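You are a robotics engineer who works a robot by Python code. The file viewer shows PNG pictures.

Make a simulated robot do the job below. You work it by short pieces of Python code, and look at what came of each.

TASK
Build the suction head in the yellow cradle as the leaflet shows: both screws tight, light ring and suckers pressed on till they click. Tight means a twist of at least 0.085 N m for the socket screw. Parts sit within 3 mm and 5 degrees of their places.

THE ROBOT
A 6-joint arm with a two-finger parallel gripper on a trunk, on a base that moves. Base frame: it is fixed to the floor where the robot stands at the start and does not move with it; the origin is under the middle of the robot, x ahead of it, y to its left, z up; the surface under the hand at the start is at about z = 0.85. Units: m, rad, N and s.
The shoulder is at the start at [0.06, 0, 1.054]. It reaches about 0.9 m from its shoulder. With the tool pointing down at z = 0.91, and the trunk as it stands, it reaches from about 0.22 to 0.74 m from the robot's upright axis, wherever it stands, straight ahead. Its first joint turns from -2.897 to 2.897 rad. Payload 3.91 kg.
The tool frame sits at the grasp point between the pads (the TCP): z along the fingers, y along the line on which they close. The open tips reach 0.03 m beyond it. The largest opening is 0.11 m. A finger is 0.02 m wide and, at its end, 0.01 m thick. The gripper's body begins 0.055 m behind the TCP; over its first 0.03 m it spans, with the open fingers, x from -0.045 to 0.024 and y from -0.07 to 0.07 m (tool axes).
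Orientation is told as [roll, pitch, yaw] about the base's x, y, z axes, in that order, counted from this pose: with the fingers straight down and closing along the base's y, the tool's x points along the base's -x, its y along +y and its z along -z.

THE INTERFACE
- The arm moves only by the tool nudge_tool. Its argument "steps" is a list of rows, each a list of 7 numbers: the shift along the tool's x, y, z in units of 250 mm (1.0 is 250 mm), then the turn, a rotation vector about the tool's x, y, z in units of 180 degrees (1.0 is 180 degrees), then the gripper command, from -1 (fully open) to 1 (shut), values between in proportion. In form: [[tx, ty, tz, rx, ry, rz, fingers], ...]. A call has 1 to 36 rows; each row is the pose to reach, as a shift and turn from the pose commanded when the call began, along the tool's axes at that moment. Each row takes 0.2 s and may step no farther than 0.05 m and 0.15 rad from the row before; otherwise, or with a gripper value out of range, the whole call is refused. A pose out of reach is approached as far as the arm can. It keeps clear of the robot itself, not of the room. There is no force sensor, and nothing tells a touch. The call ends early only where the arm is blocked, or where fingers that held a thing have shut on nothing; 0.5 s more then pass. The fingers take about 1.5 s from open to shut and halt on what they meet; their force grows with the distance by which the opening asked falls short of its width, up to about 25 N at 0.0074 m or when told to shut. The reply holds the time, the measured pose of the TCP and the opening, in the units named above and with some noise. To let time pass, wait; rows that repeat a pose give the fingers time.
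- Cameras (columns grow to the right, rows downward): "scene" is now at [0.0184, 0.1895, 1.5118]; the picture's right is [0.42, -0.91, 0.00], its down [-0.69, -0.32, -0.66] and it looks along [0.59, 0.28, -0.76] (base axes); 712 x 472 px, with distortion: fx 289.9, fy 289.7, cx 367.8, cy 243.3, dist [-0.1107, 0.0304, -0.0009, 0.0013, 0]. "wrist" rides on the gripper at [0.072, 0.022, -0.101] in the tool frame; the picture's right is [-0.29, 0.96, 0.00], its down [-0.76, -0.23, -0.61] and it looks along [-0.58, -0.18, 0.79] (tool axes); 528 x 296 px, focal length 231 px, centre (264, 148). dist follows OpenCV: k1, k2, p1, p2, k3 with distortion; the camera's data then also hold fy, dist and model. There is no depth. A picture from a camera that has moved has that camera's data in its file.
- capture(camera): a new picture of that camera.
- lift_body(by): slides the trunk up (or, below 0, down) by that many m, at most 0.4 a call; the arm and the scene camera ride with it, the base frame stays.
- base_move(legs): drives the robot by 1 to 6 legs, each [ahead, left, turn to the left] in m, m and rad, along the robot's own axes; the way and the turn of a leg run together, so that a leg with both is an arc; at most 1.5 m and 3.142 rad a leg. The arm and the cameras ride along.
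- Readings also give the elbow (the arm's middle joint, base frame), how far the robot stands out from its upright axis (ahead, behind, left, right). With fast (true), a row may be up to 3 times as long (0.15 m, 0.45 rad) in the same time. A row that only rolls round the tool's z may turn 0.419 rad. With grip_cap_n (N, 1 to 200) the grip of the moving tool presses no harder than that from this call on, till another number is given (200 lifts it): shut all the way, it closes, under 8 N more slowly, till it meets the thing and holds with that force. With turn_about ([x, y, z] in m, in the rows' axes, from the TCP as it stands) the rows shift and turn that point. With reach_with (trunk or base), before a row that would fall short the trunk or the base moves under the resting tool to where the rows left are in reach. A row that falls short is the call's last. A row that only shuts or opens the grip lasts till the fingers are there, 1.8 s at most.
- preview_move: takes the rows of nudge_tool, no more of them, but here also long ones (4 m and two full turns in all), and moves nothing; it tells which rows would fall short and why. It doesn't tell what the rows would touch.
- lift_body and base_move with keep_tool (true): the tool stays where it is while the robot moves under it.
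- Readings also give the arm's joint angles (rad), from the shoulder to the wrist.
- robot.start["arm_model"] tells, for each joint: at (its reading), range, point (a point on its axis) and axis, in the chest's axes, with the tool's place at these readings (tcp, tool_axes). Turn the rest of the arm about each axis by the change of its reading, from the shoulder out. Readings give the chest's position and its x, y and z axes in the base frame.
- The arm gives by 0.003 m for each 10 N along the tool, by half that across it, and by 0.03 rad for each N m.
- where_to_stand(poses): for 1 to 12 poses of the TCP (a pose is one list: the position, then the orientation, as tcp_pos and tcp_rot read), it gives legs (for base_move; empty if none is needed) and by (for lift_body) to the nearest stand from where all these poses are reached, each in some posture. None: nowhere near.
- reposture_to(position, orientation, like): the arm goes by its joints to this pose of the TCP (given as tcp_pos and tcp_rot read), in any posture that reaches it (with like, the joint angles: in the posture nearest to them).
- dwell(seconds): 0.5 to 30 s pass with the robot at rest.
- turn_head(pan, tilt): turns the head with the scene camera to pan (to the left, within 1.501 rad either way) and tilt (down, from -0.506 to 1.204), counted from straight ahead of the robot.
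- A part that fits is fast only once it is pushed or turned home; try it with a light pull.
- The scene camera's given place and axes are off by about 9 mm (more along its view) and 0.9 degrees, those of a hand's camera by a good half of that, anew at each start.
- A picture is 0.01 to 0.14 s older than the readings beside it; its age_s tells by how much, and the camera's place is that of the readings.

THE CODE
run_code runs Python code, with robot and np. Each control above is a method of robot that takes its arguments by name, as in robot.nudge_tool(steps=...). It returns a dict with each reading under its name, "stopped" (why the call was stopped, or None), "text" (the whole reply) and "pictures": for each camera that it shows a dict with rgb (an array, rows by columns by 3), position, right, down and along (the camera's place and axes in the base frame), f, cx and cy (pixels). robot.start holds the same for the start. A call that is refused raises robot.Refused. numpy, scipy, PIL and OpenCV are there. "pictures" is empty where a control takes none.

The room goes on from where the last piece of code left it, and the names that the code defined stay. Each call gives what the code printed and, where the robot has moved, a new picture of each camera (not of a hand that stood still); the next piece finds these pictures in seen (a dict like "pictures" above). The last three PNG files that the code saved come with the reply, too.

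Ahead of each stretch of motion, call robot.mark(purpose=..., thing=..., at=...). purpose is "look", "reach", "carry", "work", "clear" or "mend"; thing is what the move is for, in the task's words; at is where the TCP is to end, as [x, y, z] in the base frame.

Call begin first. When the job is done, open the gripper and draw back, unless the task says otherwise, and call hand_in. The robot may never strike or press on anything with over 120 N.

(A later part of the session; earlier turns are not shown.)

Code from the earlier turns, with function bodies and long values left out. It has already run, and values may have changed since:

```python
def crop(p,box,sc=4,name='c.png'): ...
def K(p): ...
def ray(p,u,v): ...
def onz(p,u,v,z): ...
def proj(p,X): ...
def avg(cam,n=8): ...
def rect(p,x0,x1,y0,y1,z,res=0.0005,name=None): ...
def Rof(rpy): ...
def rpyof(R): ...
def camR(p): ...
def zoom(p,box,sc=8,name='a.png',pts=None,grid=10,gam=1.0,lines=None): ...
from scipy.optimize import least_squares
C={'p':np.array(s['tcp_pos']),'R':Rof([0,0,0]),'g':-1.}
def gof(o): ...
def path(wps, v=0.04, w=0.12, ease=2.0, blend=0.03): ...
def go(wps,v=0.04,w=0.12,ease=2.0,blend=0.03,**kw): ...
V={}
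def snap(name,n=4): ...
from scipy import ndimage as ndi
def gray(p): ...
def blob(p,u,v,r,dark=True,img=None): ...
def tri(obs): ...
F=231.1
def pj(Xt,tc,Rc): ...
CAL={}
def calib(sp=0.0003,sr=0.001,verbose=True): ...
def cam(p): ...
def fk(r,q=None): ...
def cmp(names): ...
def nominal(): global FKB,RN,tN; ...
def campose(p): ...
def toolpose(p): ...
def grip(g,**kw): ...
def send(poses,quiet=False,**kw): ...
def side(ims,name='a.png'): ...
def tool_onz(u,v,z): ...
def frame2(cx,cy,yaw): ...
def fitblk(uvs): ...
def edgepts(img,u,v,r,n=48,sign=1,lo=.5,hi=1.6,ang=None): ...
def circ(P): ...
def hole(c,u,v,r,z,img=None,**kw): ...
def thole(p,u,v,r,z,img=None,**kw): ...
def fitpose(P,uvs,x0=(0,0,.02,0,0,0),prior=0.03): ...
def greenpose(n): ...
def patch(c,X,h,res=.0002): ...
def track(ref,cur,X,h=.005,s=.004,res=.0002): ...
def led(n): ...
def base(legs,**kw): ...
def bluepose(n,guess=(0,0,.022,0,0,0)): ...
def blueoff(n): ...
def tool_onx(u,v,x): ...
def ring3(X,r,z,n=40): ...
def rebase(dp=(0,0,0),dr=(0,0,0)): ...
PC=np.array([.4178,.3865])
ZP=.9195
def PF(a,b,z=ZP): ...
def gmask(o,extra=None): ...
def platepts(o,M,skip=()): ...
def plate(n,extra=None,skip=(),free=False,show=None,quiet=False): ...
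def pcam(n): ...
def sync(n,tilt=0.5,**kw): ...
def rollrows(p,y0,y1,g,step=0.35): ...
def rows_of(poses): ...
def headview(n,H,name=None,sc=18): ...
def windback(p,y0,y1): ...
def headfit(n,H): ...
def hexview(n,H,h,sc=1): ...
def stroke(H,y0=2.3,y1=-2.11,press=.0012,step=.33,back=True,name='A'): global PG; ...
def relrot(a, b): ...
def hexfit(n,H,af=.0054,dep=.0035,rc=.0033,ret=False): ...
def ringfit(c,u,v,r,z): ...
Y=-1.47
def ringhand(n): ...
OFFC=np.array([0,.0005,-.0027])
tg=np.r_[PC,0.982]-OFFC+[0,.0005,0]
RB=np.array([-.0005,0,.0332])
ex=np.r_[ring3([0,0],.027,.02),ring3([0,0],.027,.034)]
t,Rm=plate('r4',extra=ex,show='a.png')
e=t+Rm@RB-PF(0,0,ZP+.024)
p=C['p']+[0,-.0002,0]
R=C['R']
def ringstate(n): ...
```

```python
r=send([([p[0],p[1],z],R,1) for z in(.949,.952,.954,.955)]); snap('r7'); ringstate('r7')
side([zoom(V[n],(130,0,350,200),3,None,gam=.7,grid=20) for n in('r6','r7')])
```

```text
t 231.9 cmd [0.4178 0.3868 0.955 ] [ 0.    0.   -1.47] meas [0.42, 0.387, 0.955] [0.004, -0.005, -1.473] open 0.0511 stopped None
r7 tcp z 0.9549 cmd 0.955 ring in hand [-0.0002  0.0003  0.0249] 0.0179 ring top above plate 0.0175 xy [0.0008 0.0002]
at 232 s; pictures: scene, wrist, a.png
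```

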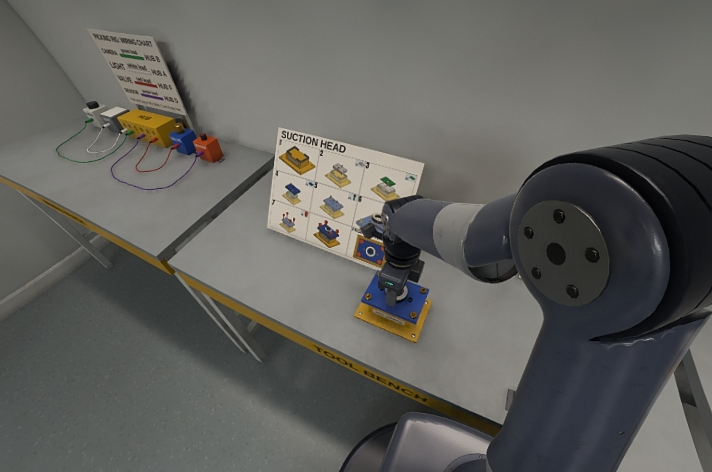

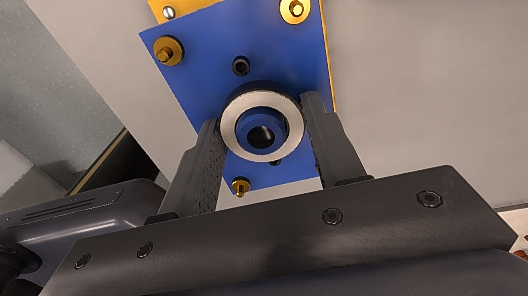

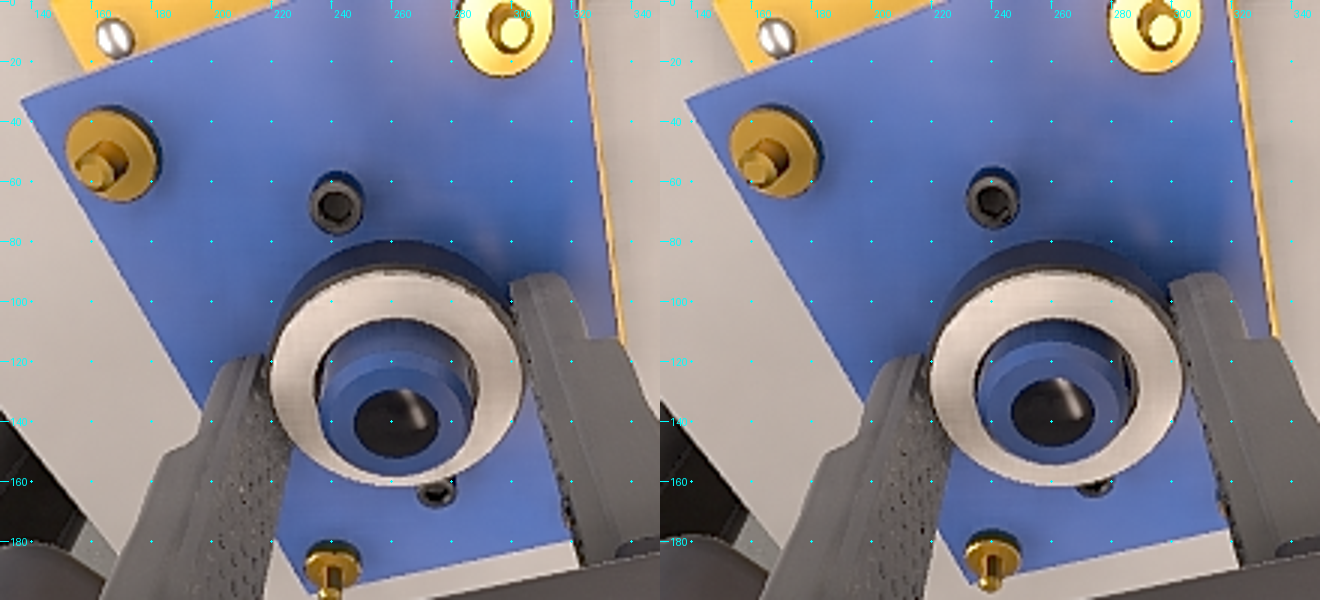

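```python
def ringh(n):
    p=V[n]; h=ringhand(n); E=edgepts(gray(p) if n in('r2','r3') else p['rgb'][...,2],261,113,35,sign=1,lo=.9,hi=1.15,ang=np.radians(np.linspace(-135,-45,30)))
    o=least_squares(lambda z:np.array([np.hypot(*(tool_onz(*e,z[0])[:2]-h[0][:2]))-RO for e in E]),[.033],x_scale=.001); return o.x[0],h[2],o.x[0]-h[2]
c=cam('r1'); print('outer',onz(c,224.3,95,.869),onz(c,295.8,95,.869))
p2=V['r2']; E=edgepts(gray(p2),260.5,124,42.5,sign=1,lo=.95,hi=1.08,ang=np.radians([-10,-5,0,5,10,170,175,180,185,190])); print([round(np.hypot(*(tool_onz(*e,.0215)[:2]-[-.0001,-.0003])),4) for e in E])
for RO in(.0258,.026): print(RO,[np.round(ringh(n),4) for n in('r2','r3','r6')])
for n in('r4','r5','r6','r7'):
    c=pcam(n); u,v=proj(c,PF(0,0,ZP+.024))[0]; print(n,'lens',thole(V[n],u,v,12.5,c['t'][2]-ZP-.024,V[n]['rgb'][...,2]-V[n]['rgb'][...,0],lo=.7,hi=1.3),(PF(0,0,ZP+.024)-c['t'])@c['R'], V[n]['px'][:3])
zoom(V['r2'],(180,50,350,180),8,'a.png',gam=.6)
```

```text
outer [ 0.6963 -0.0149  0.869 ] [ 0.747  -0.0252  0.869 ]
[np.float64(0.0262), np.float64(0.0263), np.float64(0.0262), np.float64(0.0262), np.float64(0.0262), np.float64(0.0262), np.float64(0.0261), np.float64(0.0259), np.float64(0.0259), np.float64(0.0261)]
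0.0258 [array([0.0347, 0.0206, 0.0141]), array([0.0334, 0.0202, 0.0132]), array([0.0304, 0.0178, 0.0126])]
0.026 [array([0.0341, 0.0206, 0.0135]), array([0.0328, 0.0202, 0.0126]), array([0.0298, 0.0178, 0.012 ])]
r4 lens [-0.0011 -0.0009  0.0075] [-0.0008 -0.0002  0.0375] [-0.0001  0.      0.0005]
r5 lens [-0.0012 -0.0003  0.0079] [-0.001  -0.0002  0.0101] [-0.0003  0.      0.0011]
r6 lens [-0.0009  0.0001  0.0079] [-0.0007  0.0001  0.0075] [ 0.0001 -0.0002 -0.0002]
r7 lens [-0.0009 -0.0007  0.0079] [-0.0008 -0.0007  0.0114] [-0.0012 -0.0002 -0.0006]
at 232 s; pictures: a.png
```

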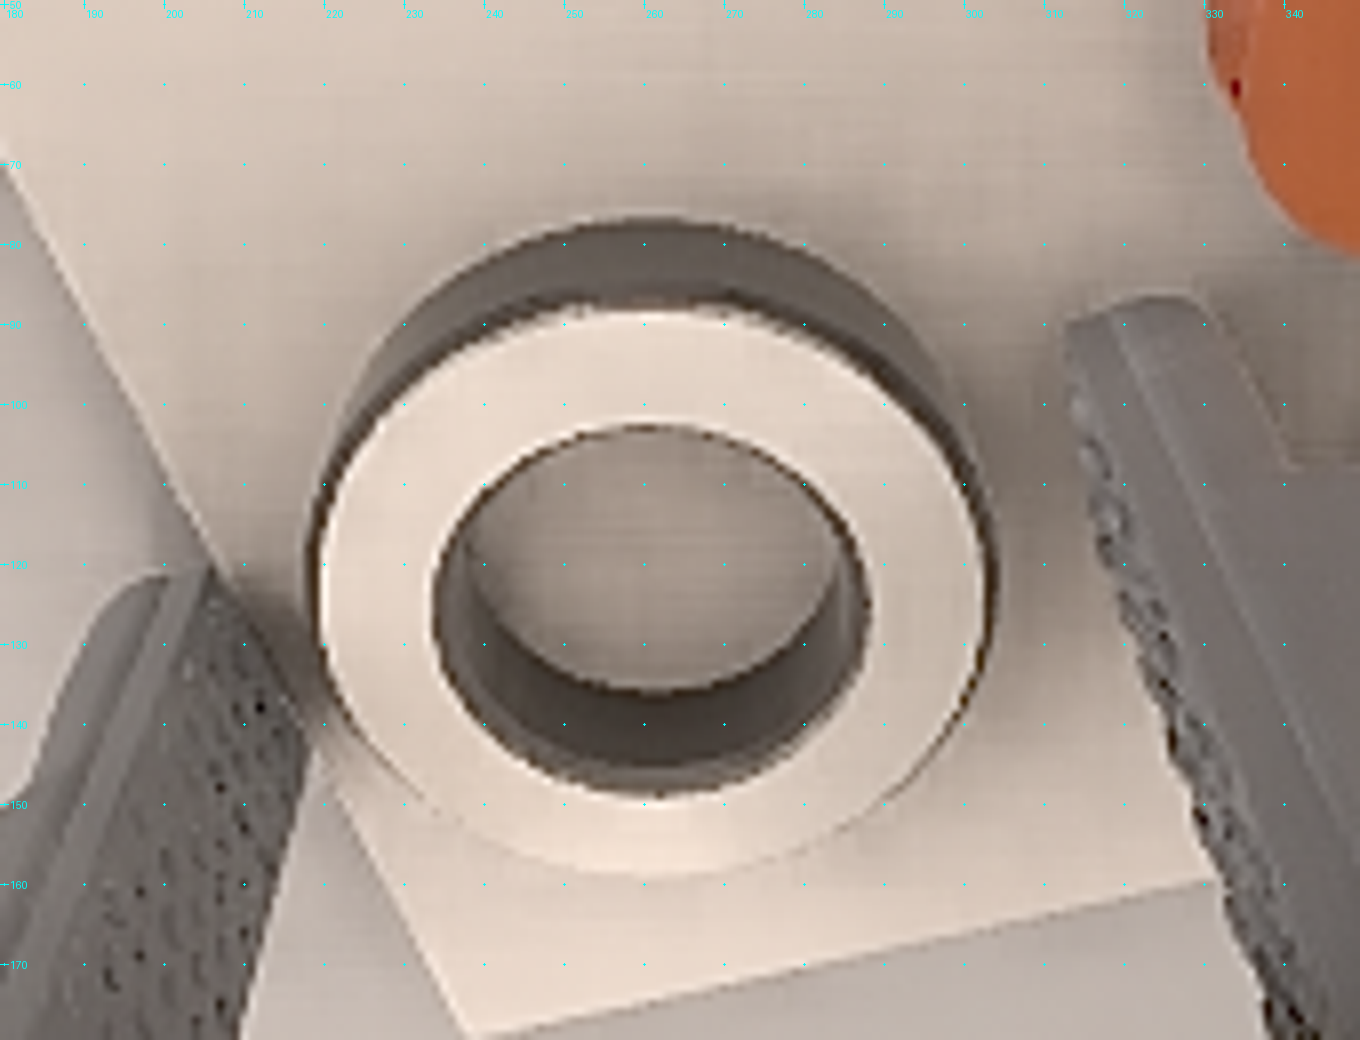

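```python
x0,y0=p[0]-.0003,p[1]-.0001
r=send([([x0,y0,z],R,1) for z in(.959,.967,.974,.977,.975,.971,.965,.959,.954,.9515)]); snap('r8'); ringstate('r8')
g1,g2=gof(.058),gof(.035)
r=send([([x0,y0,.9515],R,g1),([x0,y0,.957],R,g1),([x0,y0,.965],R,g1),([x0,y0,.968],R,g1),([x0,y0,.968],R,g2)]); snap('r9')
def ringtop(n,skip=()):
    plate(n,extra=np.r_[ring3([0,0],.027,.03),ring3([0,0],.027,.05)] if not skip else None,quiet=True,skip=skip); c=pcam(n); g=gray(c); out=[]
    m=gmask(V[n]['r']['opening'])
    for rr,sg in[(.0249,-1),(.0164,1)]:
        for a in np.linspace(0,2*np.pi,60,endpoint=False):
            d=np.array([np.cos(a),np.sin(a),0]); 
            if d@c['R'][:,0]<(-.2 if sg>0 else -1.1): continue
            ss=np.arange(-.0022,.0022,.00005); uv=proj(c,PF(0,0,ZP+.013)+d*(rr+ss)[:,None]); q=uv[len(uv)//2].astype(int)
            if not(2<q[0]<525 and 2<q[1]<293) or m[q[1],q[0]]: continue
            gr=sg*ndi.gaussian_filter1d(ndi.map_coordinates(g,[uv[:,1],uv[:,0]],order=1),8,order=1,mode='nearest'); out.append((uv[gr.argmax()],rr))
    o=least_squares(lambda h:np.array([np.hypot(*(onz(c,*e,ZP+h[0])[:2]-PC))-rr for e,rr in out]),[.013],x_scale=.001,loss='soft_l1',f_scale=.0001)
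    print(n,'tcp',c['t'],'cmd z',round(V[n]['cmd']['p'][2],4),'ring top',round(o.x[0],5),len(out)); return o.x[0]
for n in('r5','r6','r8','r9'): ringtop(n)
zoom(V['r9'],(180,40,350,170),8,'a.png',gam=.7)
```

```text
t 234.1 cmd [0.4175 0.3867 0.9515] [ 0.    0.   -1.47] meas [0.4174, 0.3878, 0.9512] [0.004, -0.005, -1.473] open 0.0511 stopped None
r8 tcp z 0.9521 cmd 0.9515 ring in hand [-0.0002  0.0003  0.0249] 0.018 ring top above plate 0.0146 xy [ 0.0001 -0.0004]
t 236.1 cmd [0.4175 0.3867 0.968 ] [ 0.    0.   -1.47] meas [0.419, 0.3868, 0.9687] [0.006, -0.005, -1.472] open 0.035 stopped None
r5 tcp [0.4178 0.3876 0.9536] cmd z 0.9535 ring top 0.01351 72
r6 tcp [0.4175 0.3872 0.951 ] cmd z 0.9455 ring top 0.01317 72
r8 tcp [0.4176 0.3868 0.9521] cmd z 0.9515 ring top 0.01481 73
r9 tcp [0.4172 0.3863 0.9673] cmd z 0.968 ring top 0.01485 54
at 236 s; pictures: scene, wrist, a.png
```

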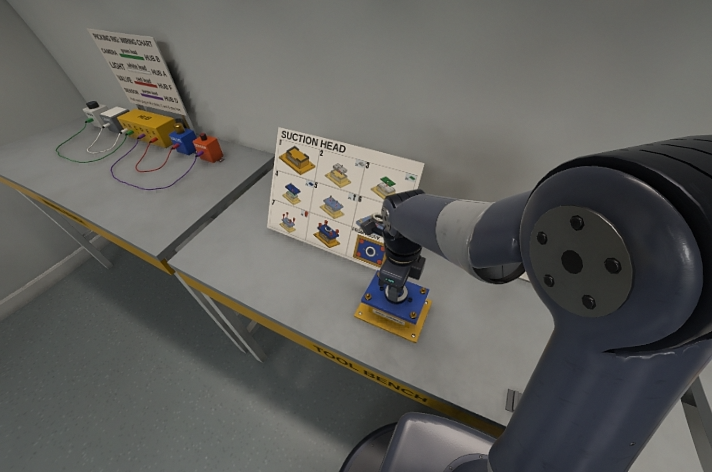

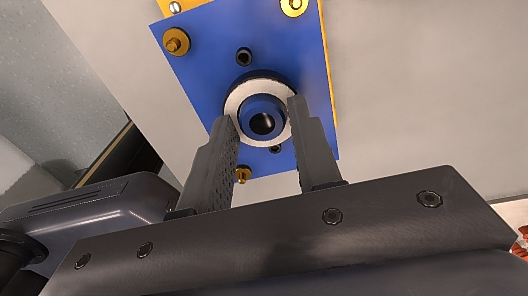

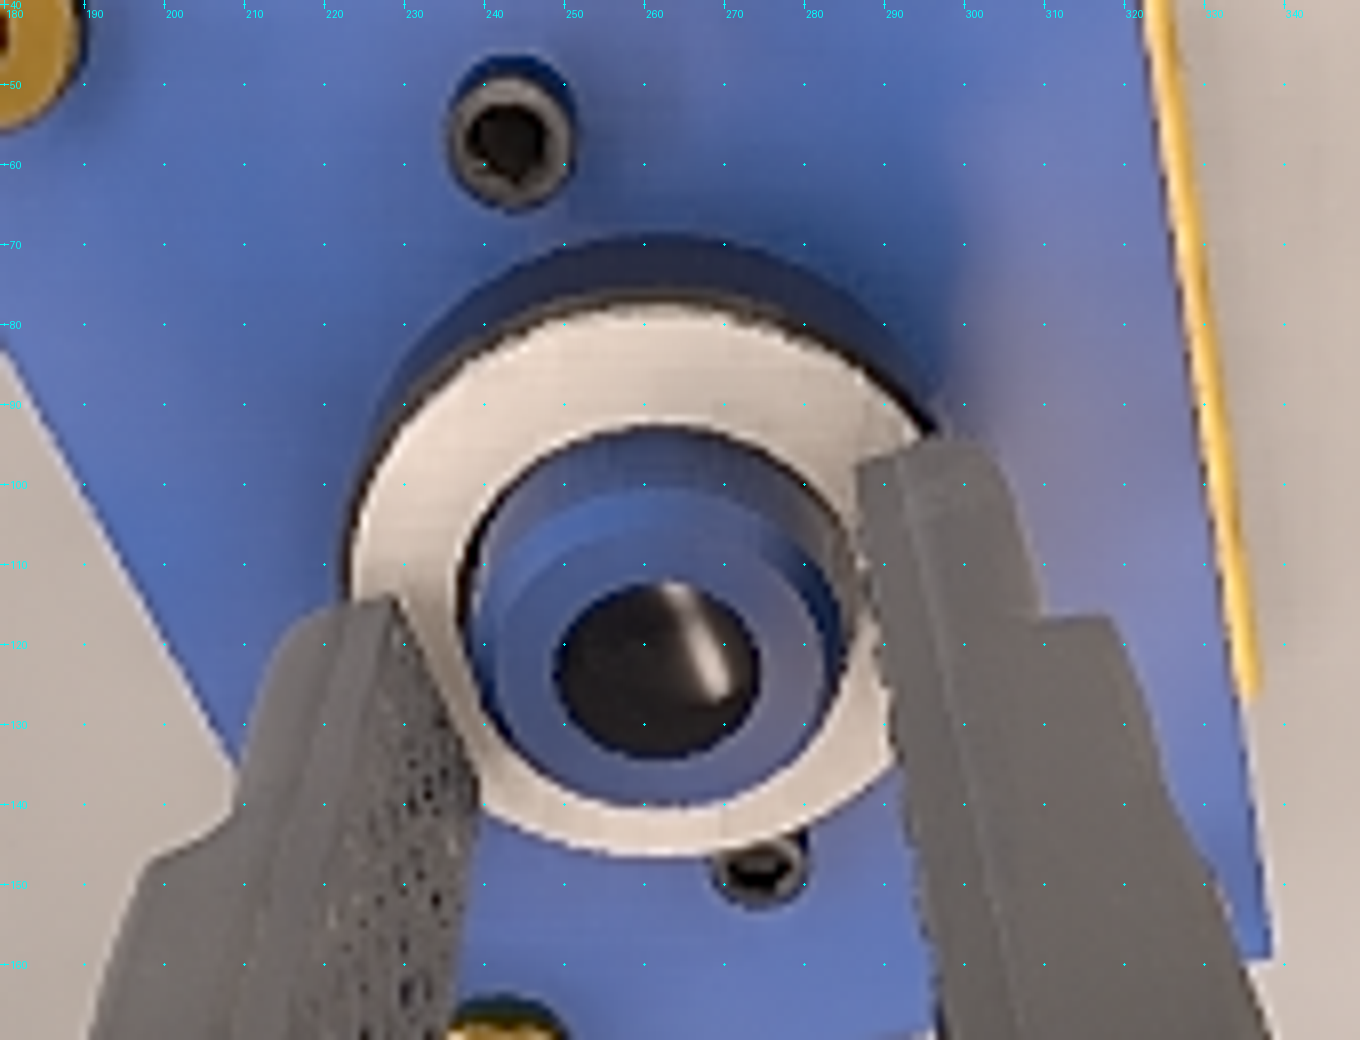

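```python
r=send([([x0,y0,z],R,g2) for z in(.965,.962,.959,.956,.954)]); snap('r10'); ringtop('r10')
r=send([([x0,y0,z],R,g) for z,g in[(.959,g2),(.965,g2),(.968,g2)]]); snap('r11'); ringtop('r11')
side([zoom(V[n],(200,50,320,170),5,None,gam=.7,grid=20) for n in('r9','r10','r11')])
```

```text
t 237.3 cmd [0.4175 0.3867 0.954 ] [ 0.    0.   -1.47] meas [0.4176, 0.3877, 0.9647] [0.004, -0.005, -1.474] open 0.0351 stopped None
r10 tcp [0.4166 0.3872 0.9636] cmd z 0.954 ring top 0.01304 48
t 238.3 cmd [0.4175 0.3867 0.968 ] [ 0.    0.   -1.47] meas [0.4159, 0.3871, 0.9675] [0.003, -0.008, -1.472] open 0.0351 stopped None
r11 tcp [0.4155 0.3878 0.9675] cmd z 0.968 ring top 0.01297 56
at 238 s; pictures: scene, wrist, a.png
```

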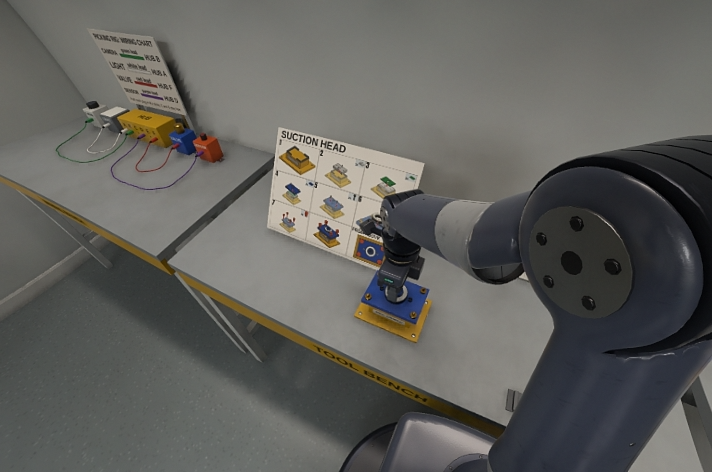

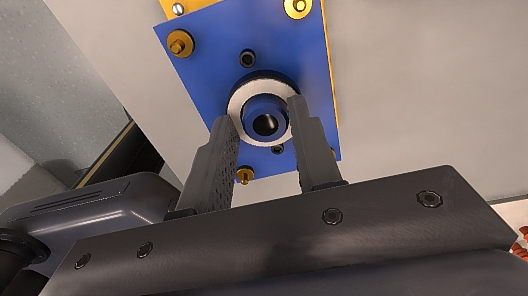

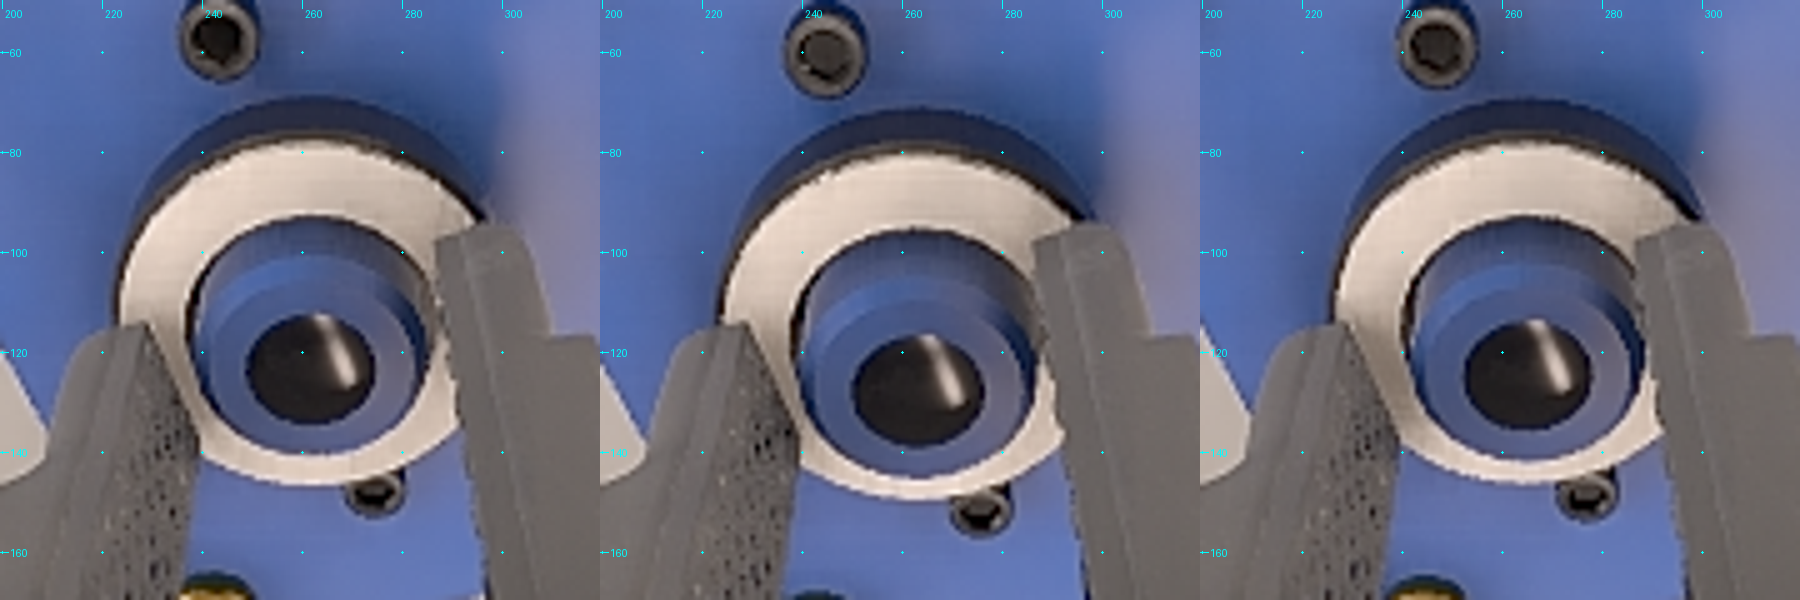

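```python
x0+=.0005
r=send([([x0,y0,.968],R,g1),([x0,y0,.962],R,g1),([x0,y0,.956],R,g1),([x0,y0,.9535],R,g1)])
r=send([([x0,y0,.9535],R,1)],grip_cap_n=2); snap('r12'); ringtop('r12')
r=send([([x0,y0,z],R,1) for z in(.955,.9565,.958)]); snap('r13'); ringtop('r13')
side([zoom(V[n],(200,50,320,170),6,None,gam=.7,grid=20) for n in('r12','r13')])
```

```text
t 239.9 cmd [0.418  0.3867 0.9535] [ 0.    0.   -1.47] meas [0.4181, 0.3874, 0.954] [0.003, -0.008, -1.472] open 0.0578 stopped None
t 240.7 cmd [0.418  0.3867 0.9535] [ 0.    0.   -1.47] meas [0.4186, 0.387, 0.9542] [0.003, -0.003, -1.473] open 0.0521 stopped None
r12 tcp [0.4177 0.3866 0.9537] cmd z 0.9535 ring top 0.01309 75
t 241.5 cmd [0.418  0.3867 0.958 ] [ 0.    0.   -1.47] meas [0.4169, 0.3862, 0.9584] [0.001, -0.003, -1.473] open 0.052 stopped None
r13 tcp [0.4177 0.3864 0.9573] cmd z 0.958 ring top 0.01309 75
at 242 s; pictures: scene, wrist, a.png
```

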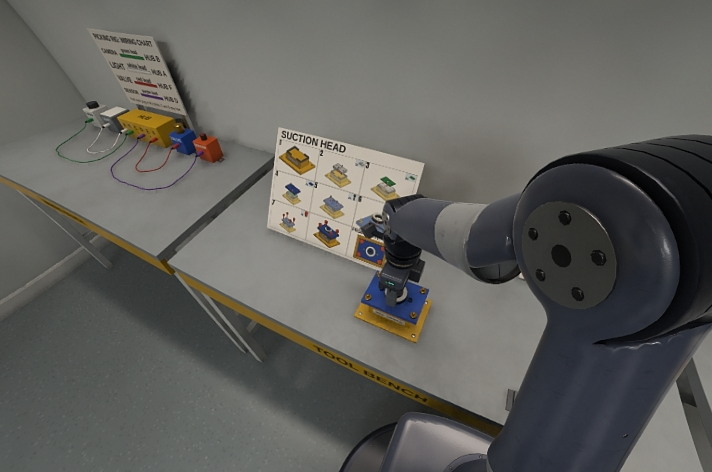

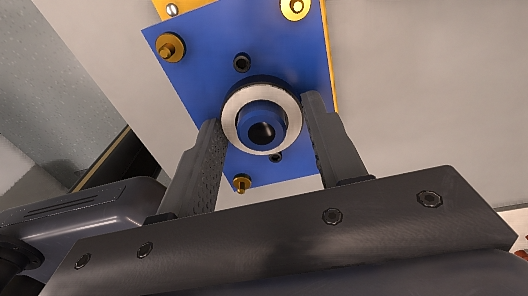

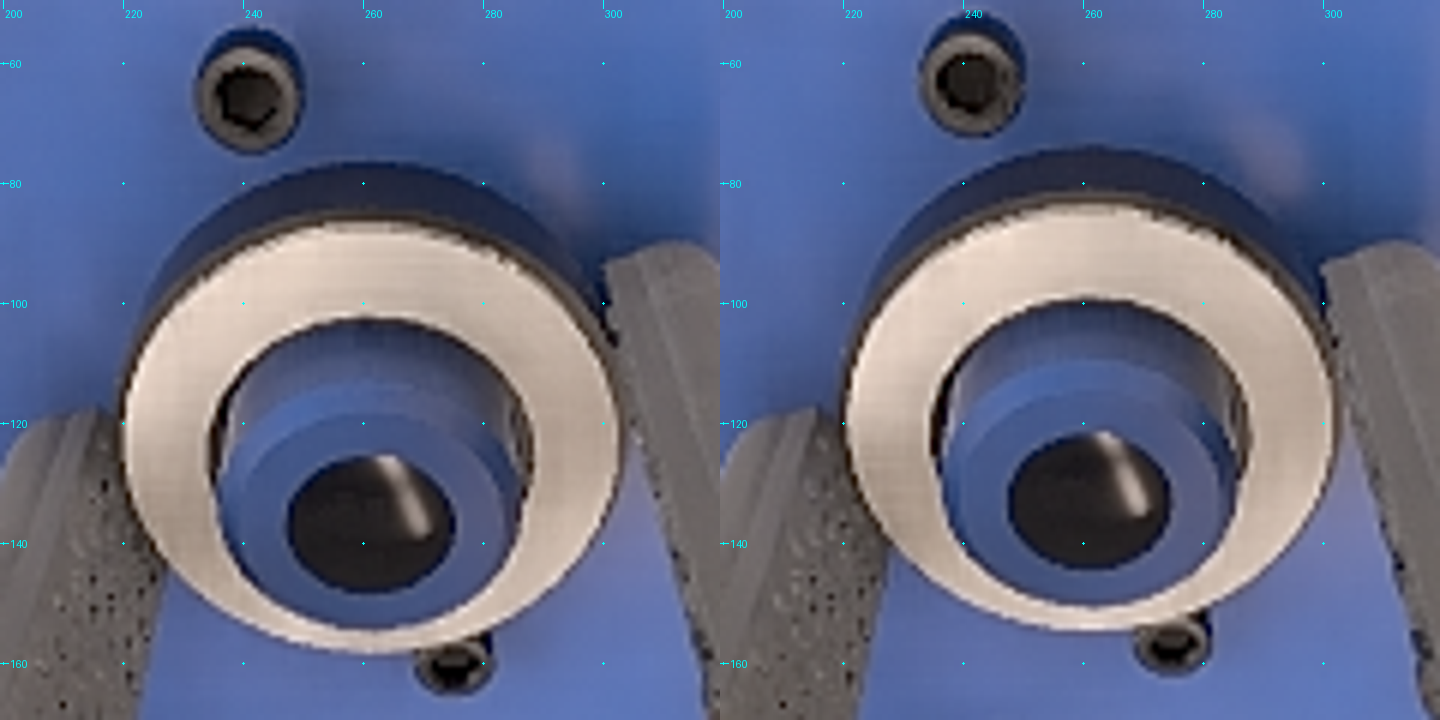

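```python
T=PF(.0392,0); robot.mark(purpose='look',thing='socket screw: measure the grip that set its twist',at=[float(T[0]),float(T[1]),0.954])
G2=gof(.02); m=(np.array([x0,y0])+T[:2])/2
r=send([([x0,y0,.959],R,g1),([x0,y0,.964],R,g1),([x0,y0+.003,.974],R,g1),([*m,.981],R,gof(.04)),([*(T[:2]-[0,.003]),.979],R,G2),([*T[:2],.973],R,G2),([*T[:2],.965],R,G2),([*T[:2],.958],R,G2),([*T[:2],.954],R,G2)],grip_cap_n=200); snap('f0')
t,Rm=plate('f0'); print(t-T)
r=grip(1); snap('f1'); t,Rm=plate('f1'); print(t-T)
side([zoom(V[n],(220,90,300,170),9,None,gam=.6,grid=10) for n in('f0','f1')])
```

```text
t 243.9 cmd [0.414  0.4255 0.954 ] [ 0.    0.   -1.47] meas [0.4136, 0.4243, 0.9541] [0.001, -0.005, -1.473] open 0.0195 stopped None
f0 pts 129 rms 0.24 corr [ 0.0006 -0.0003 -0.0005 -0.     -0.0002 -0.0042] tool [0.414  0.4235 0.9538] [ 0.     -0.0051 -1.4774] 
[ 0.     -0.002   0.0343]
t 244.4 cmd [0.414  0.4255 0.954 ] [ 0.    0.   -1.47] meas [0.4141, 0.4244, 0.9544] [0.001, -0.005, -1.475] open 0.0081 stopped None
f1 pts 133 rms 0.25 corr [-0.0004 -0.0006 -0.0006 -0.0001 -0.0001  0.0006] tool [0.4138 0.4236 0.9543] [ 0.0002 -0.0055 -1.4735] 
[-0.0002 -0.0019  0.0348]
at 244 s; pictures: scene, wrist, a.png
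```

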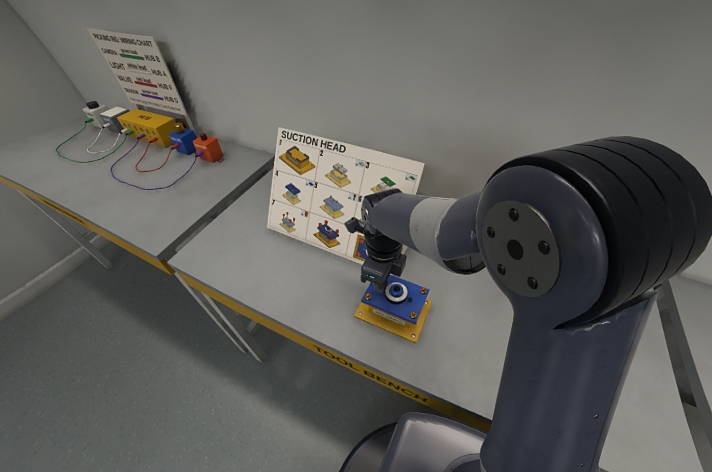

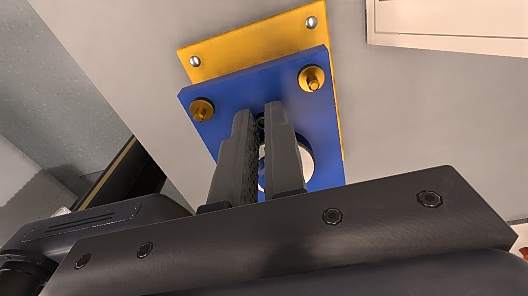

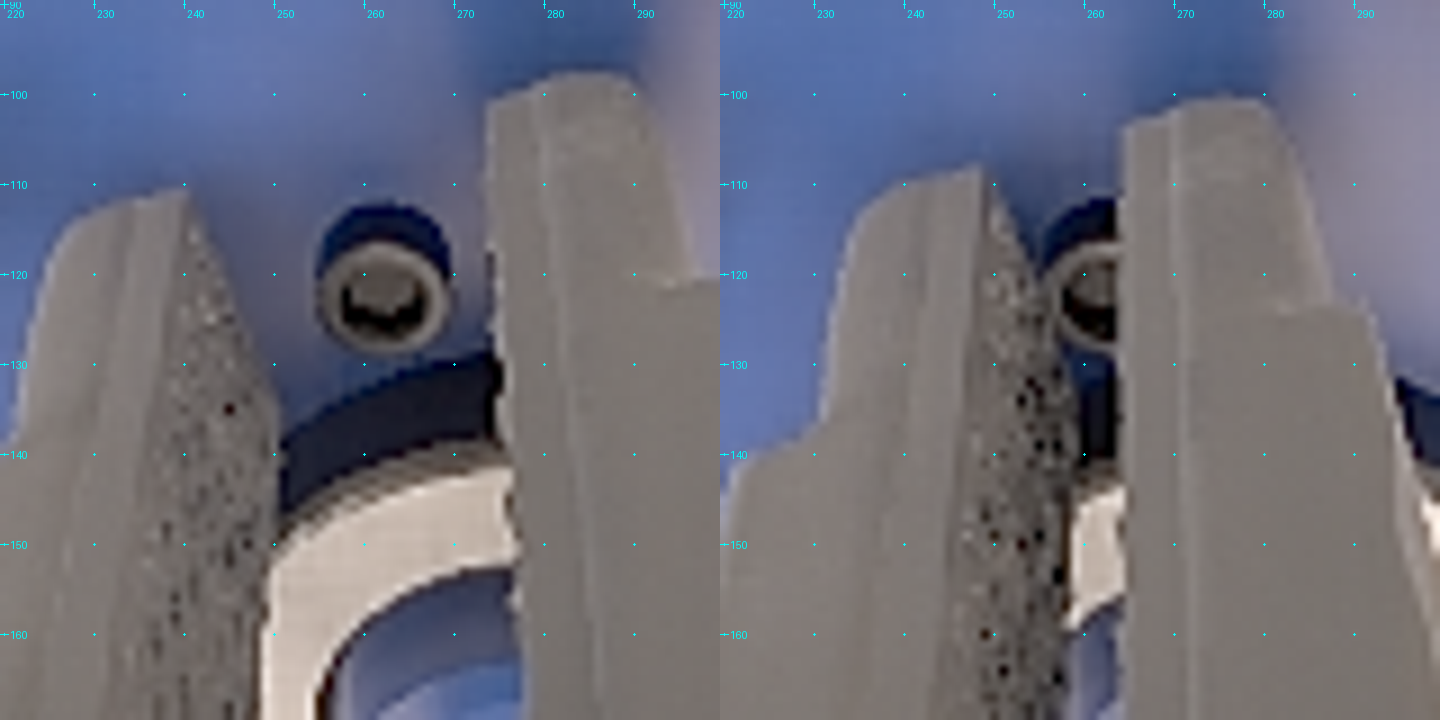

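```python
z0=C['p'][2]; zs=V['f1']['pt'][2]
for i,d in enumerate((.005,.0075,.010)):
    zc=C['p'][2]; r=send([([T[0],T[1]+.0003,z],R,1) for z in np.linspace(zc,z0-d,4 if i==0 else 3)[1:]]); n='f%d'%(i+2); snap(n); t,Rm=plate(n,quiet=True)
    print('push',d,'slid',round(zs-t[2],4),'force N',round((d-(zs-t[2]))/.0003,1),'tip gap',round(t[2]-.031-ZP,4))
    if zs-t[2]>.0018: break
```

```text
t 245.4 cmd [0.414  0.4258 0.949 ] [ 0.    0.   -1.47] meas [0.4142, 0.4249, 0.9535] [0.001, -0.007, -1.477] open 0.008 stopped None
push 0.005 slid 0.001 force N 13.3 tip gap 0.0028
t 246.1 cmd [0.414  0.4258 0.9465] [ 0.    0.   -1.47] meas [0.4141, 0.425, 0.953] [0.003, -0.007, -1.477] open 0.0081 stopped None
push 0.0075 slid 0.0015 force N 20.1 tip gap 0.0023
t 246.8 cmd [0.414  0.4258 0.944 ] [ 0.    0.   -1.47] meas [0.4147, 0.4244, 0.9531] [0.003, -0.007, -1.477] open 0.0081 stopped None
push 0.01 slid 0.0016 force N 28.1 tip gap 0.0022
at 247 s; pictures: scene, wrist
```

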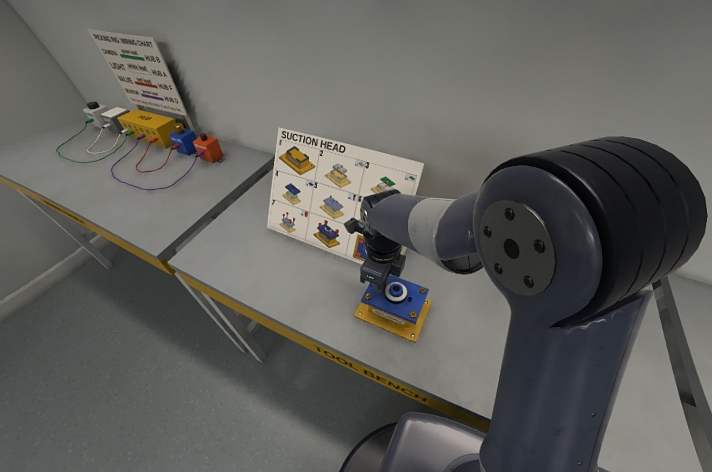

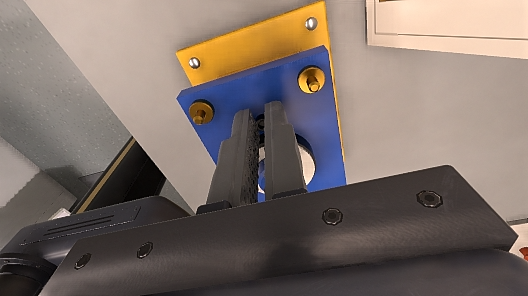

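```python
def redimg(c): I=c['rgb']; return (I[...,0]-I[...,1])/(I.sum(2)+30)*255
def cupfit(c,X,z=.8835,r0=.012):
    # far half of the cup's rim (a clean outline), in the base frame
    f=redimg(c); X=np.array(X[:2]); m=gmask(c.get('o',.04))
    for it in range(3):
        P=[]; w=.004 if it==0 else .0015
        vd=X-c['position'][:2]; a0=np.arctan2(vd[1],vd[0])
        for a in a0+np.radians(np.linspace(-100,100,41)):
            d=np.array([np.cos(a),np.sin(a),0]); ss=np.arange(-w,w,.00005); Q=np.r_[X,z]+d*(r0+ss)[:,None]; uv=proj(c,Q)
            g=-ndi.gaussian_filter1d(ndi.map_coordinates(f,[uv[:,1],uv[:,0]],order=1,mode='nearest'),8,order=1,mode='nearest'); P.append(Q[g.argmax()])
        x=circ(np.array(P)); X=x[:2]; r0=x[2]
    return x
for z in(.8825,.8845):
    print(z,[cupfit(cam(n),X,z) for n,X in[('s1',(.7644,.1115)),('s2',(.7644,.1115)),('s3',(.7644,.1115)),('u1',(.7644,.1115))]],[cupfit(cam(n),(.774,.012),z) for n in('r1','r2')])
SU=[np.array([.7640+.0049*i,.1113-.04975*i]) for i in range(4)]
r=send([([T[0],T[1]+.0003,z],R,g) for z,g in[(.949,1),(.953,1),(.953,G2)]])
robot.mark(purpose='reach',thing='first sucker',at=[float(SU[0][0]),float(SU[0][1]),0.904])
p=C['p']; OFFT=np.array([0,-.0005,.0027])
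tg=np.r_[SU[0],.93]-OFFT
r=go([([p[0],p[1]+.001,0.985],None,None),([p[0]+.03,p[1]-.03,0.998],None,gof(.025)),([tg[0]-.008,tg[1]+.008,0.955],Y,gof(.04)),(tg,Y,None)],v=0.038,ease=3,blend=.01); snap('k1'); rebase(OFFT)
c=cam('k1'); x=cupfit(c,SU[0]); print(x,c['t'])
zoom(c,(210,60,310,145),12,'a.png',gam=.7,lines=[proj(c,ring3(x,x[2],.8835))])
```

```text
0.8825 [array([0.7646, 0.1118, 0.0114]), array([0.7644, 0.1118, 0.0115]), array([0.7652, 0.1122, 0.0115]), array([0.7653, 0.112 , 0.0114])] [array([0.7733, 0.0119, 0.0115]), array([0.773 , 0.0128, 0.0116])]
0.8845 [array([0.7639, 0.1109, 0.0113]), array([0.7633, 0.1106, 0.0114]), array([0.7639, 0.1108, 0.0113]), array([0.7635, 0.1115, 0.0112])] [array([0.7728, 0.0125, 0.0114]), array([0.7723, 0.0136, 0.0114])]
t 248.1 cmd [0.414  0.4258 0.953 ] [ 0.    0.   -1.47] meas [0.4131, 0.4266, 0.9539] [0.0, -0.004, -1.471] open 0.0201 stopped None
t 252.5 cmd [0.764  0.1118 0.9273] [ 0.    0.   -1.47] meas [0.7643, 0.1104, 0.9307] [0.001, -0.006, -1.471] open 0.041 stopped None
[0.7641 0.1117 0.0114] [0.7637 0.111  0.9306]
at 253 s; pictures: scene, wrist, a.png
```

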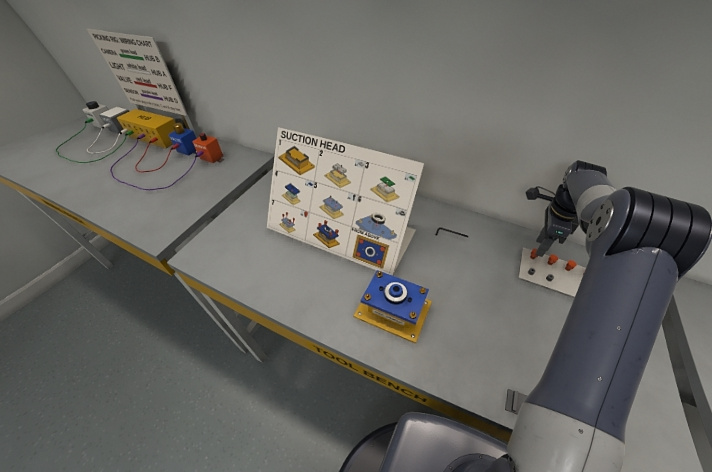

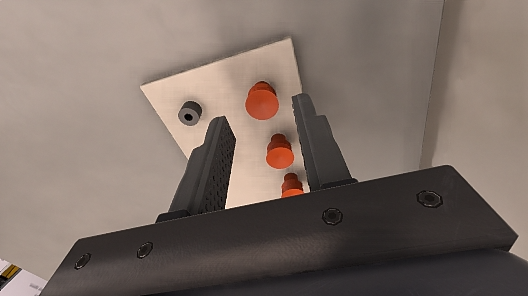

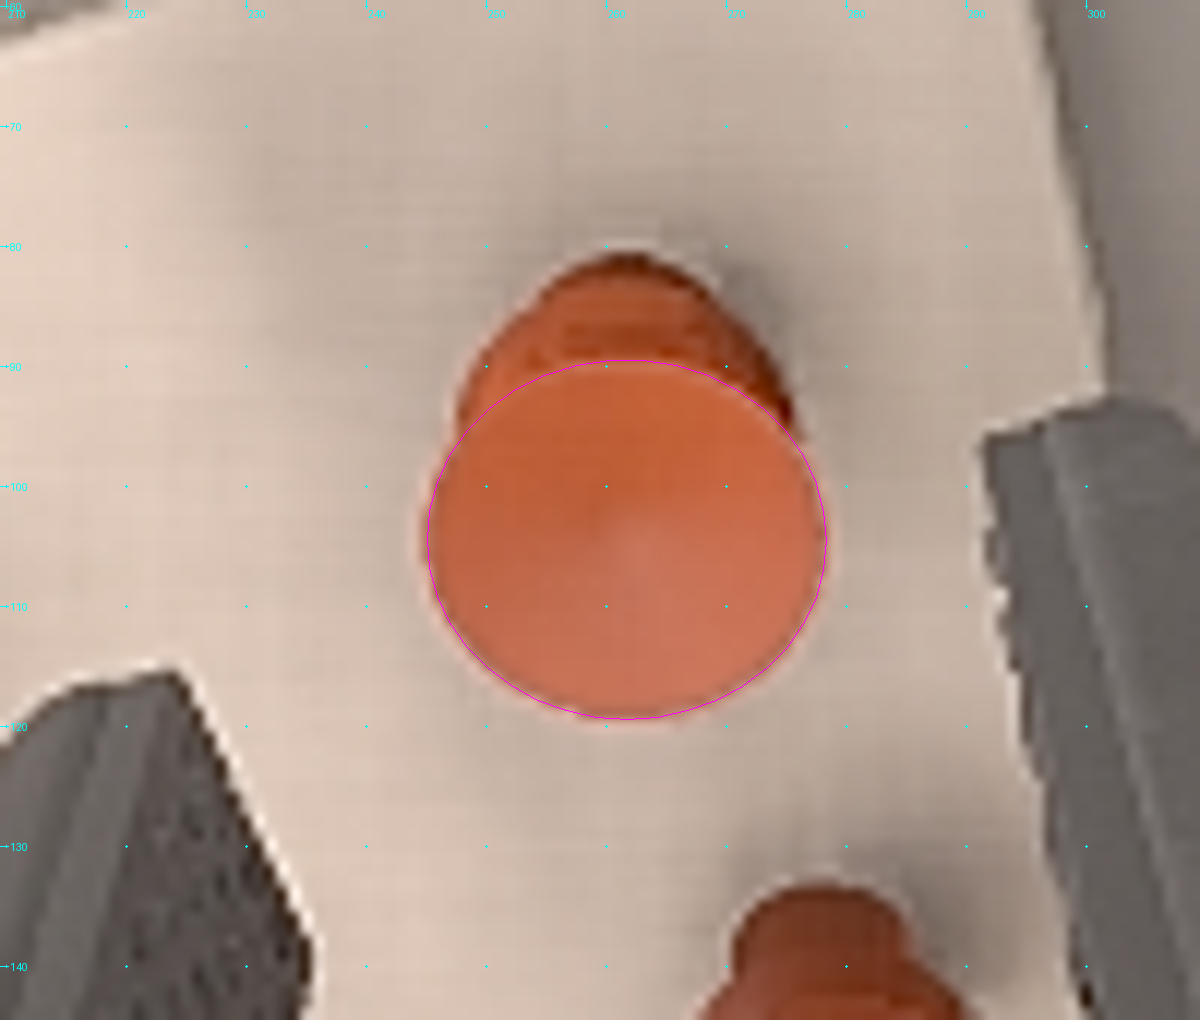

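```python
e=np.r_[x[:2],.9005]-c['t']
r=go([(C['p']+e*[.7,.7,1],None,gof(.034))],v=0.01,ease=2); snap('k2')
r=grip(1.0); snap('k3')
side([zoom(V[n],(220,80,305,160),9,None,gam=.7,grid=10) for n in('k2','k3')])
```

```text
t 254.1 cmd [0.7643 0.1118 0.8999] [ 0.    0.   -1.47] meas [0.7652, 0.1121, 0.8992] [0.002, -0.006, -1.47] open 0.0336 stopped None
t 254.6 cmd [0.7643 0.1118 0.8999] [ 0.    0.   -1.47] meas [0.7653, 0.112, 0.8994] [0.002, -0.006, -1.47] open 0.0208 stopped None
at 255 s; pictures: scene, wrist, a.png
```

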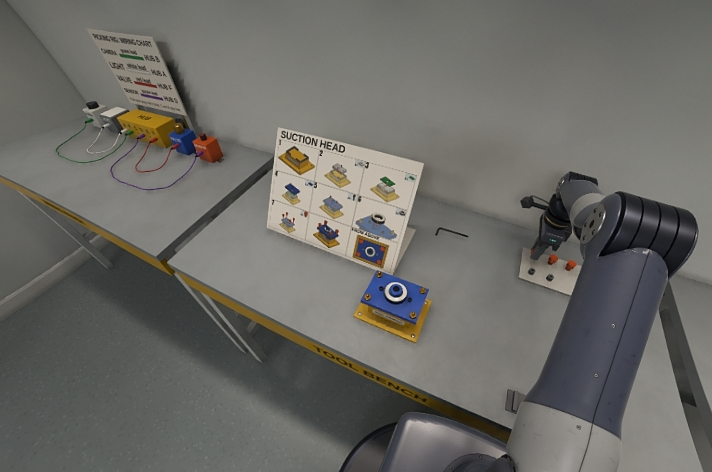

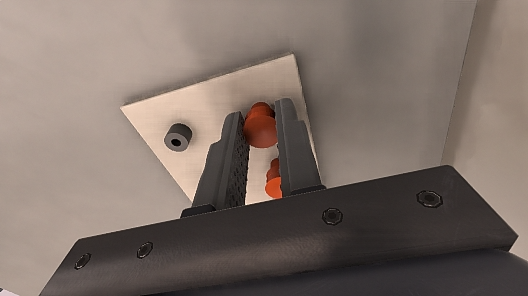

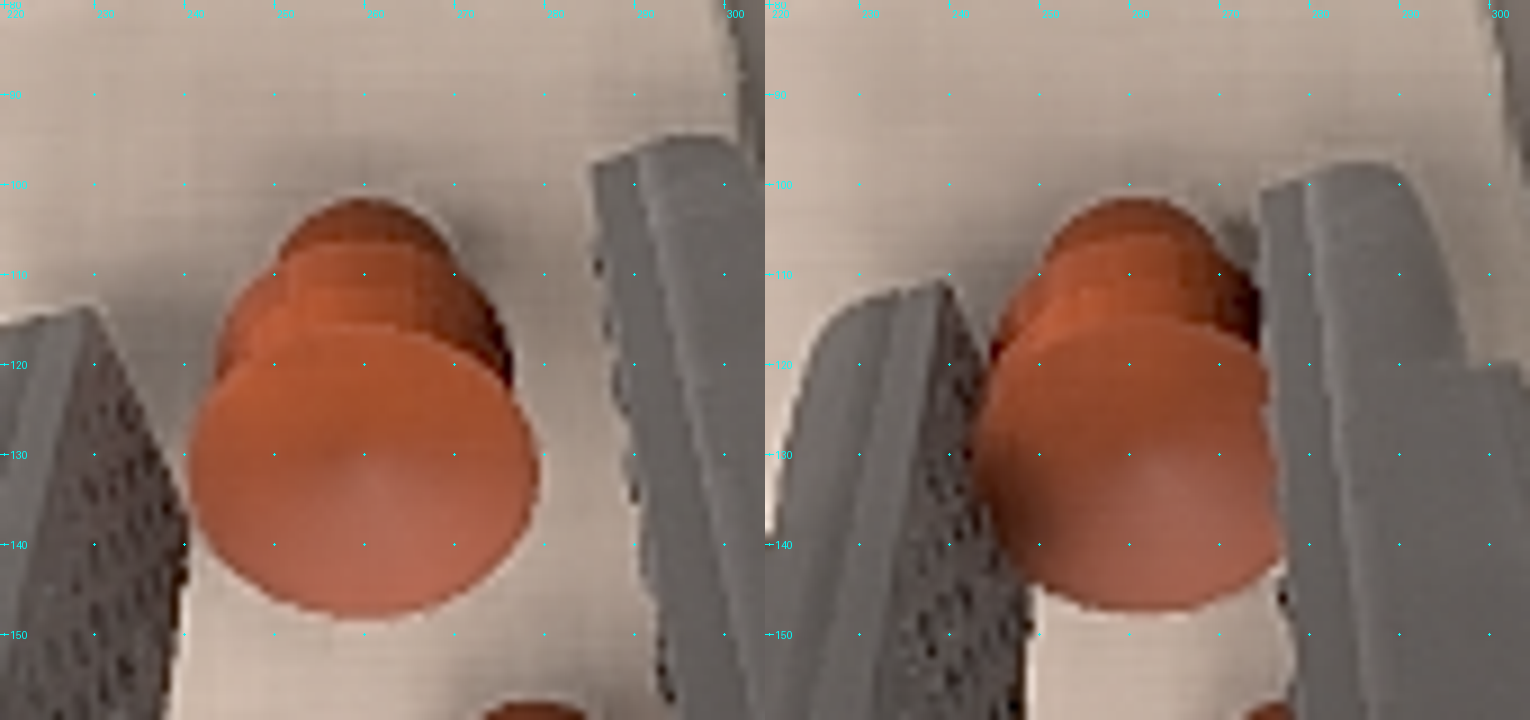

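```python
def toolcam(n):
    Rc=CAL['Rc']; return dict(rgb=V[n]['rgb'],position=CAL['tc'],right=Rc[:,0],down=Rc[:,1],along=Rc[:,2],f=F,cx=263.5,cy=147.5)
def arcfit(c,X,z,r0,mid,half,fixr=True):
    f=redimg(c); X=np.array(X[:2],float)
    for it in range(3):
        P=[]; w=.003 if it==0 else .0012; vd=X-c['position'][:2]; a0=np.arctan2(vd[1],vd[0])+np.radians(mid)
        for a in a0+np.radians(np.linspace(-half,half,31)):
            d=np.array([np.cos(a),np.sin(a),0]); ss=np.arange(-w,w,.00005); Q=np.r_[X,z]+d*(r0+ss)[:,None]; uv=proj(c,Q)
            g=-ndi.gaussian_filter1d(ndi.map_coordinates(f,[uv[:,1],uv[:,0]],order=1,mode='nearest'),8,order=1,mode='nearest'); P.append(Q[g.argmax()])
        P=np.array(P)
        if fixr: X=least_squares(lambda x:np.hypot(*(P[:,:2]-x).T)-r0,X,loss='soft_l1',f_scale=.0001,x_scale=.001).x
        else: x=circ(P);X=x[:2];r0=x[2]
    return np.r_[X,z,r0]
def suckhand(n,zt):
    c=toolcam(n); return arcfit(c,(0,0),zt,.0114,0,45),arcfit(c,(0,0),zt+HS,RS,180,55)
HS=.027; zt=cam('k2')['t'][2]-.8835; print(zt,arcfit(toolcam('k2'),(0,0),zt,.0114,0,95,False),arcfit(toolcam('k2'),(0,0),zt+HS,.007,180,60,False))
c=cam('k1'); xx=cupfit(c,SU[1]); print('second sucker',xx,arcfit(c,xx,.8565,.007,180,85,False))
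RS=.007
for n in('k2','k3'): print(n,suckhand(n,zt))
NIP=[PF(.0542,.0341),PF(.0542,-.0341),PF(-.0542,.0341),PF(-.0542,-.0341)]; NT=.0125
def carry_sucker(i,zt,name):
    N=NIP[i]; robot.mark(purpose='carry',thing='%s sucker onto its nipple'%name,at=[float(N[0]),float(N[1]),0.967])
    p=C['p']; tg=N+[0,.0005,NT+zt+HS+.005]-OFFC
    r=go([([p[0],p[1],0.935],None,None),([p[0]-.02,p[1]+.02,0.965],None,None),([tg[0]+.10,tg[1]-.10,1.018],None,None),([tg[0]+.01,tg[1]-.01,1.016],None,None),([tg[0],tg[1],1.0],None,None),(tg,None,None)],v=0.033,ease=4,blend=.01); rebase(OFFC); return r
carry_sucker(0,zt,'first'); snap('k4')
def suckerr(n,i,zt):
    top,bot=suckhand(n,zt); t,Rm=plate(n,extra=np.r_[ring3([0,0],.013,zt),ring3([0,0],.009,zt+HS)],skip=SK[:i+1],quiet=True)
    e=t+Rm@bot[:3]-NIP[i]; print(n,'top',top[:2],'bot',bot[:2],'bottom rel. nipple foot',e,'top xy',(t+Rm@top[:3]-NIP[i])[:2],'tcp z',round(t[2],4),'cmd',round(C['p'][2],4)); return e
SK=(3,2,1,0)
e=suckerr('k4',0,zt); c=pcam('k4')
zoom(c,(220,70,305,160),11,'a.png',gam=.7,pts=proj(c,[NIP[0]+[0,0,h] for h in(.0045,NT)]),lines=[proj(c,ring3(NIP[0],.0072,ZP+.0045))])
```

```text
0.015556951014454867 [-0.0004 -0.0009  0.0156  0.0114] [-0.0007 -0.0012  0.0426  0.0067]
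second sucker [0.7688 0.0616 0.0113] [0.7685 0.0609 0.8565 0.0067]
k2 (array([-0.0004, -0.0009,  0.0156,  0.0114]), array([-0.0011, -0.0013,  0.0426,  0.007 ]))
k3 (array([-0.0003,  0.0001,  0.0156,  0.0114]), array([-0.0009, -0.0009,  0.0426,  0.007 ]))
t 260.2 cmd [0.3787 0.4372 0.9823] [ 0.    0.   -1.47] meas [0.3787, 0.439, 0.9795] [0.001, -0.006, -1.471] open 0.0206 stopped None
k4 top [-0.0002 -0.0001] bot [ 0.0003 -0.0012] bottom rel. nipple foot [-0.0024 -0.0001  0.0154] top xy [-0.0013 -0.0003] tcp z 0.9775 cmd 0.9796
at 260 s; pictures: scene, wrist, a.png
```

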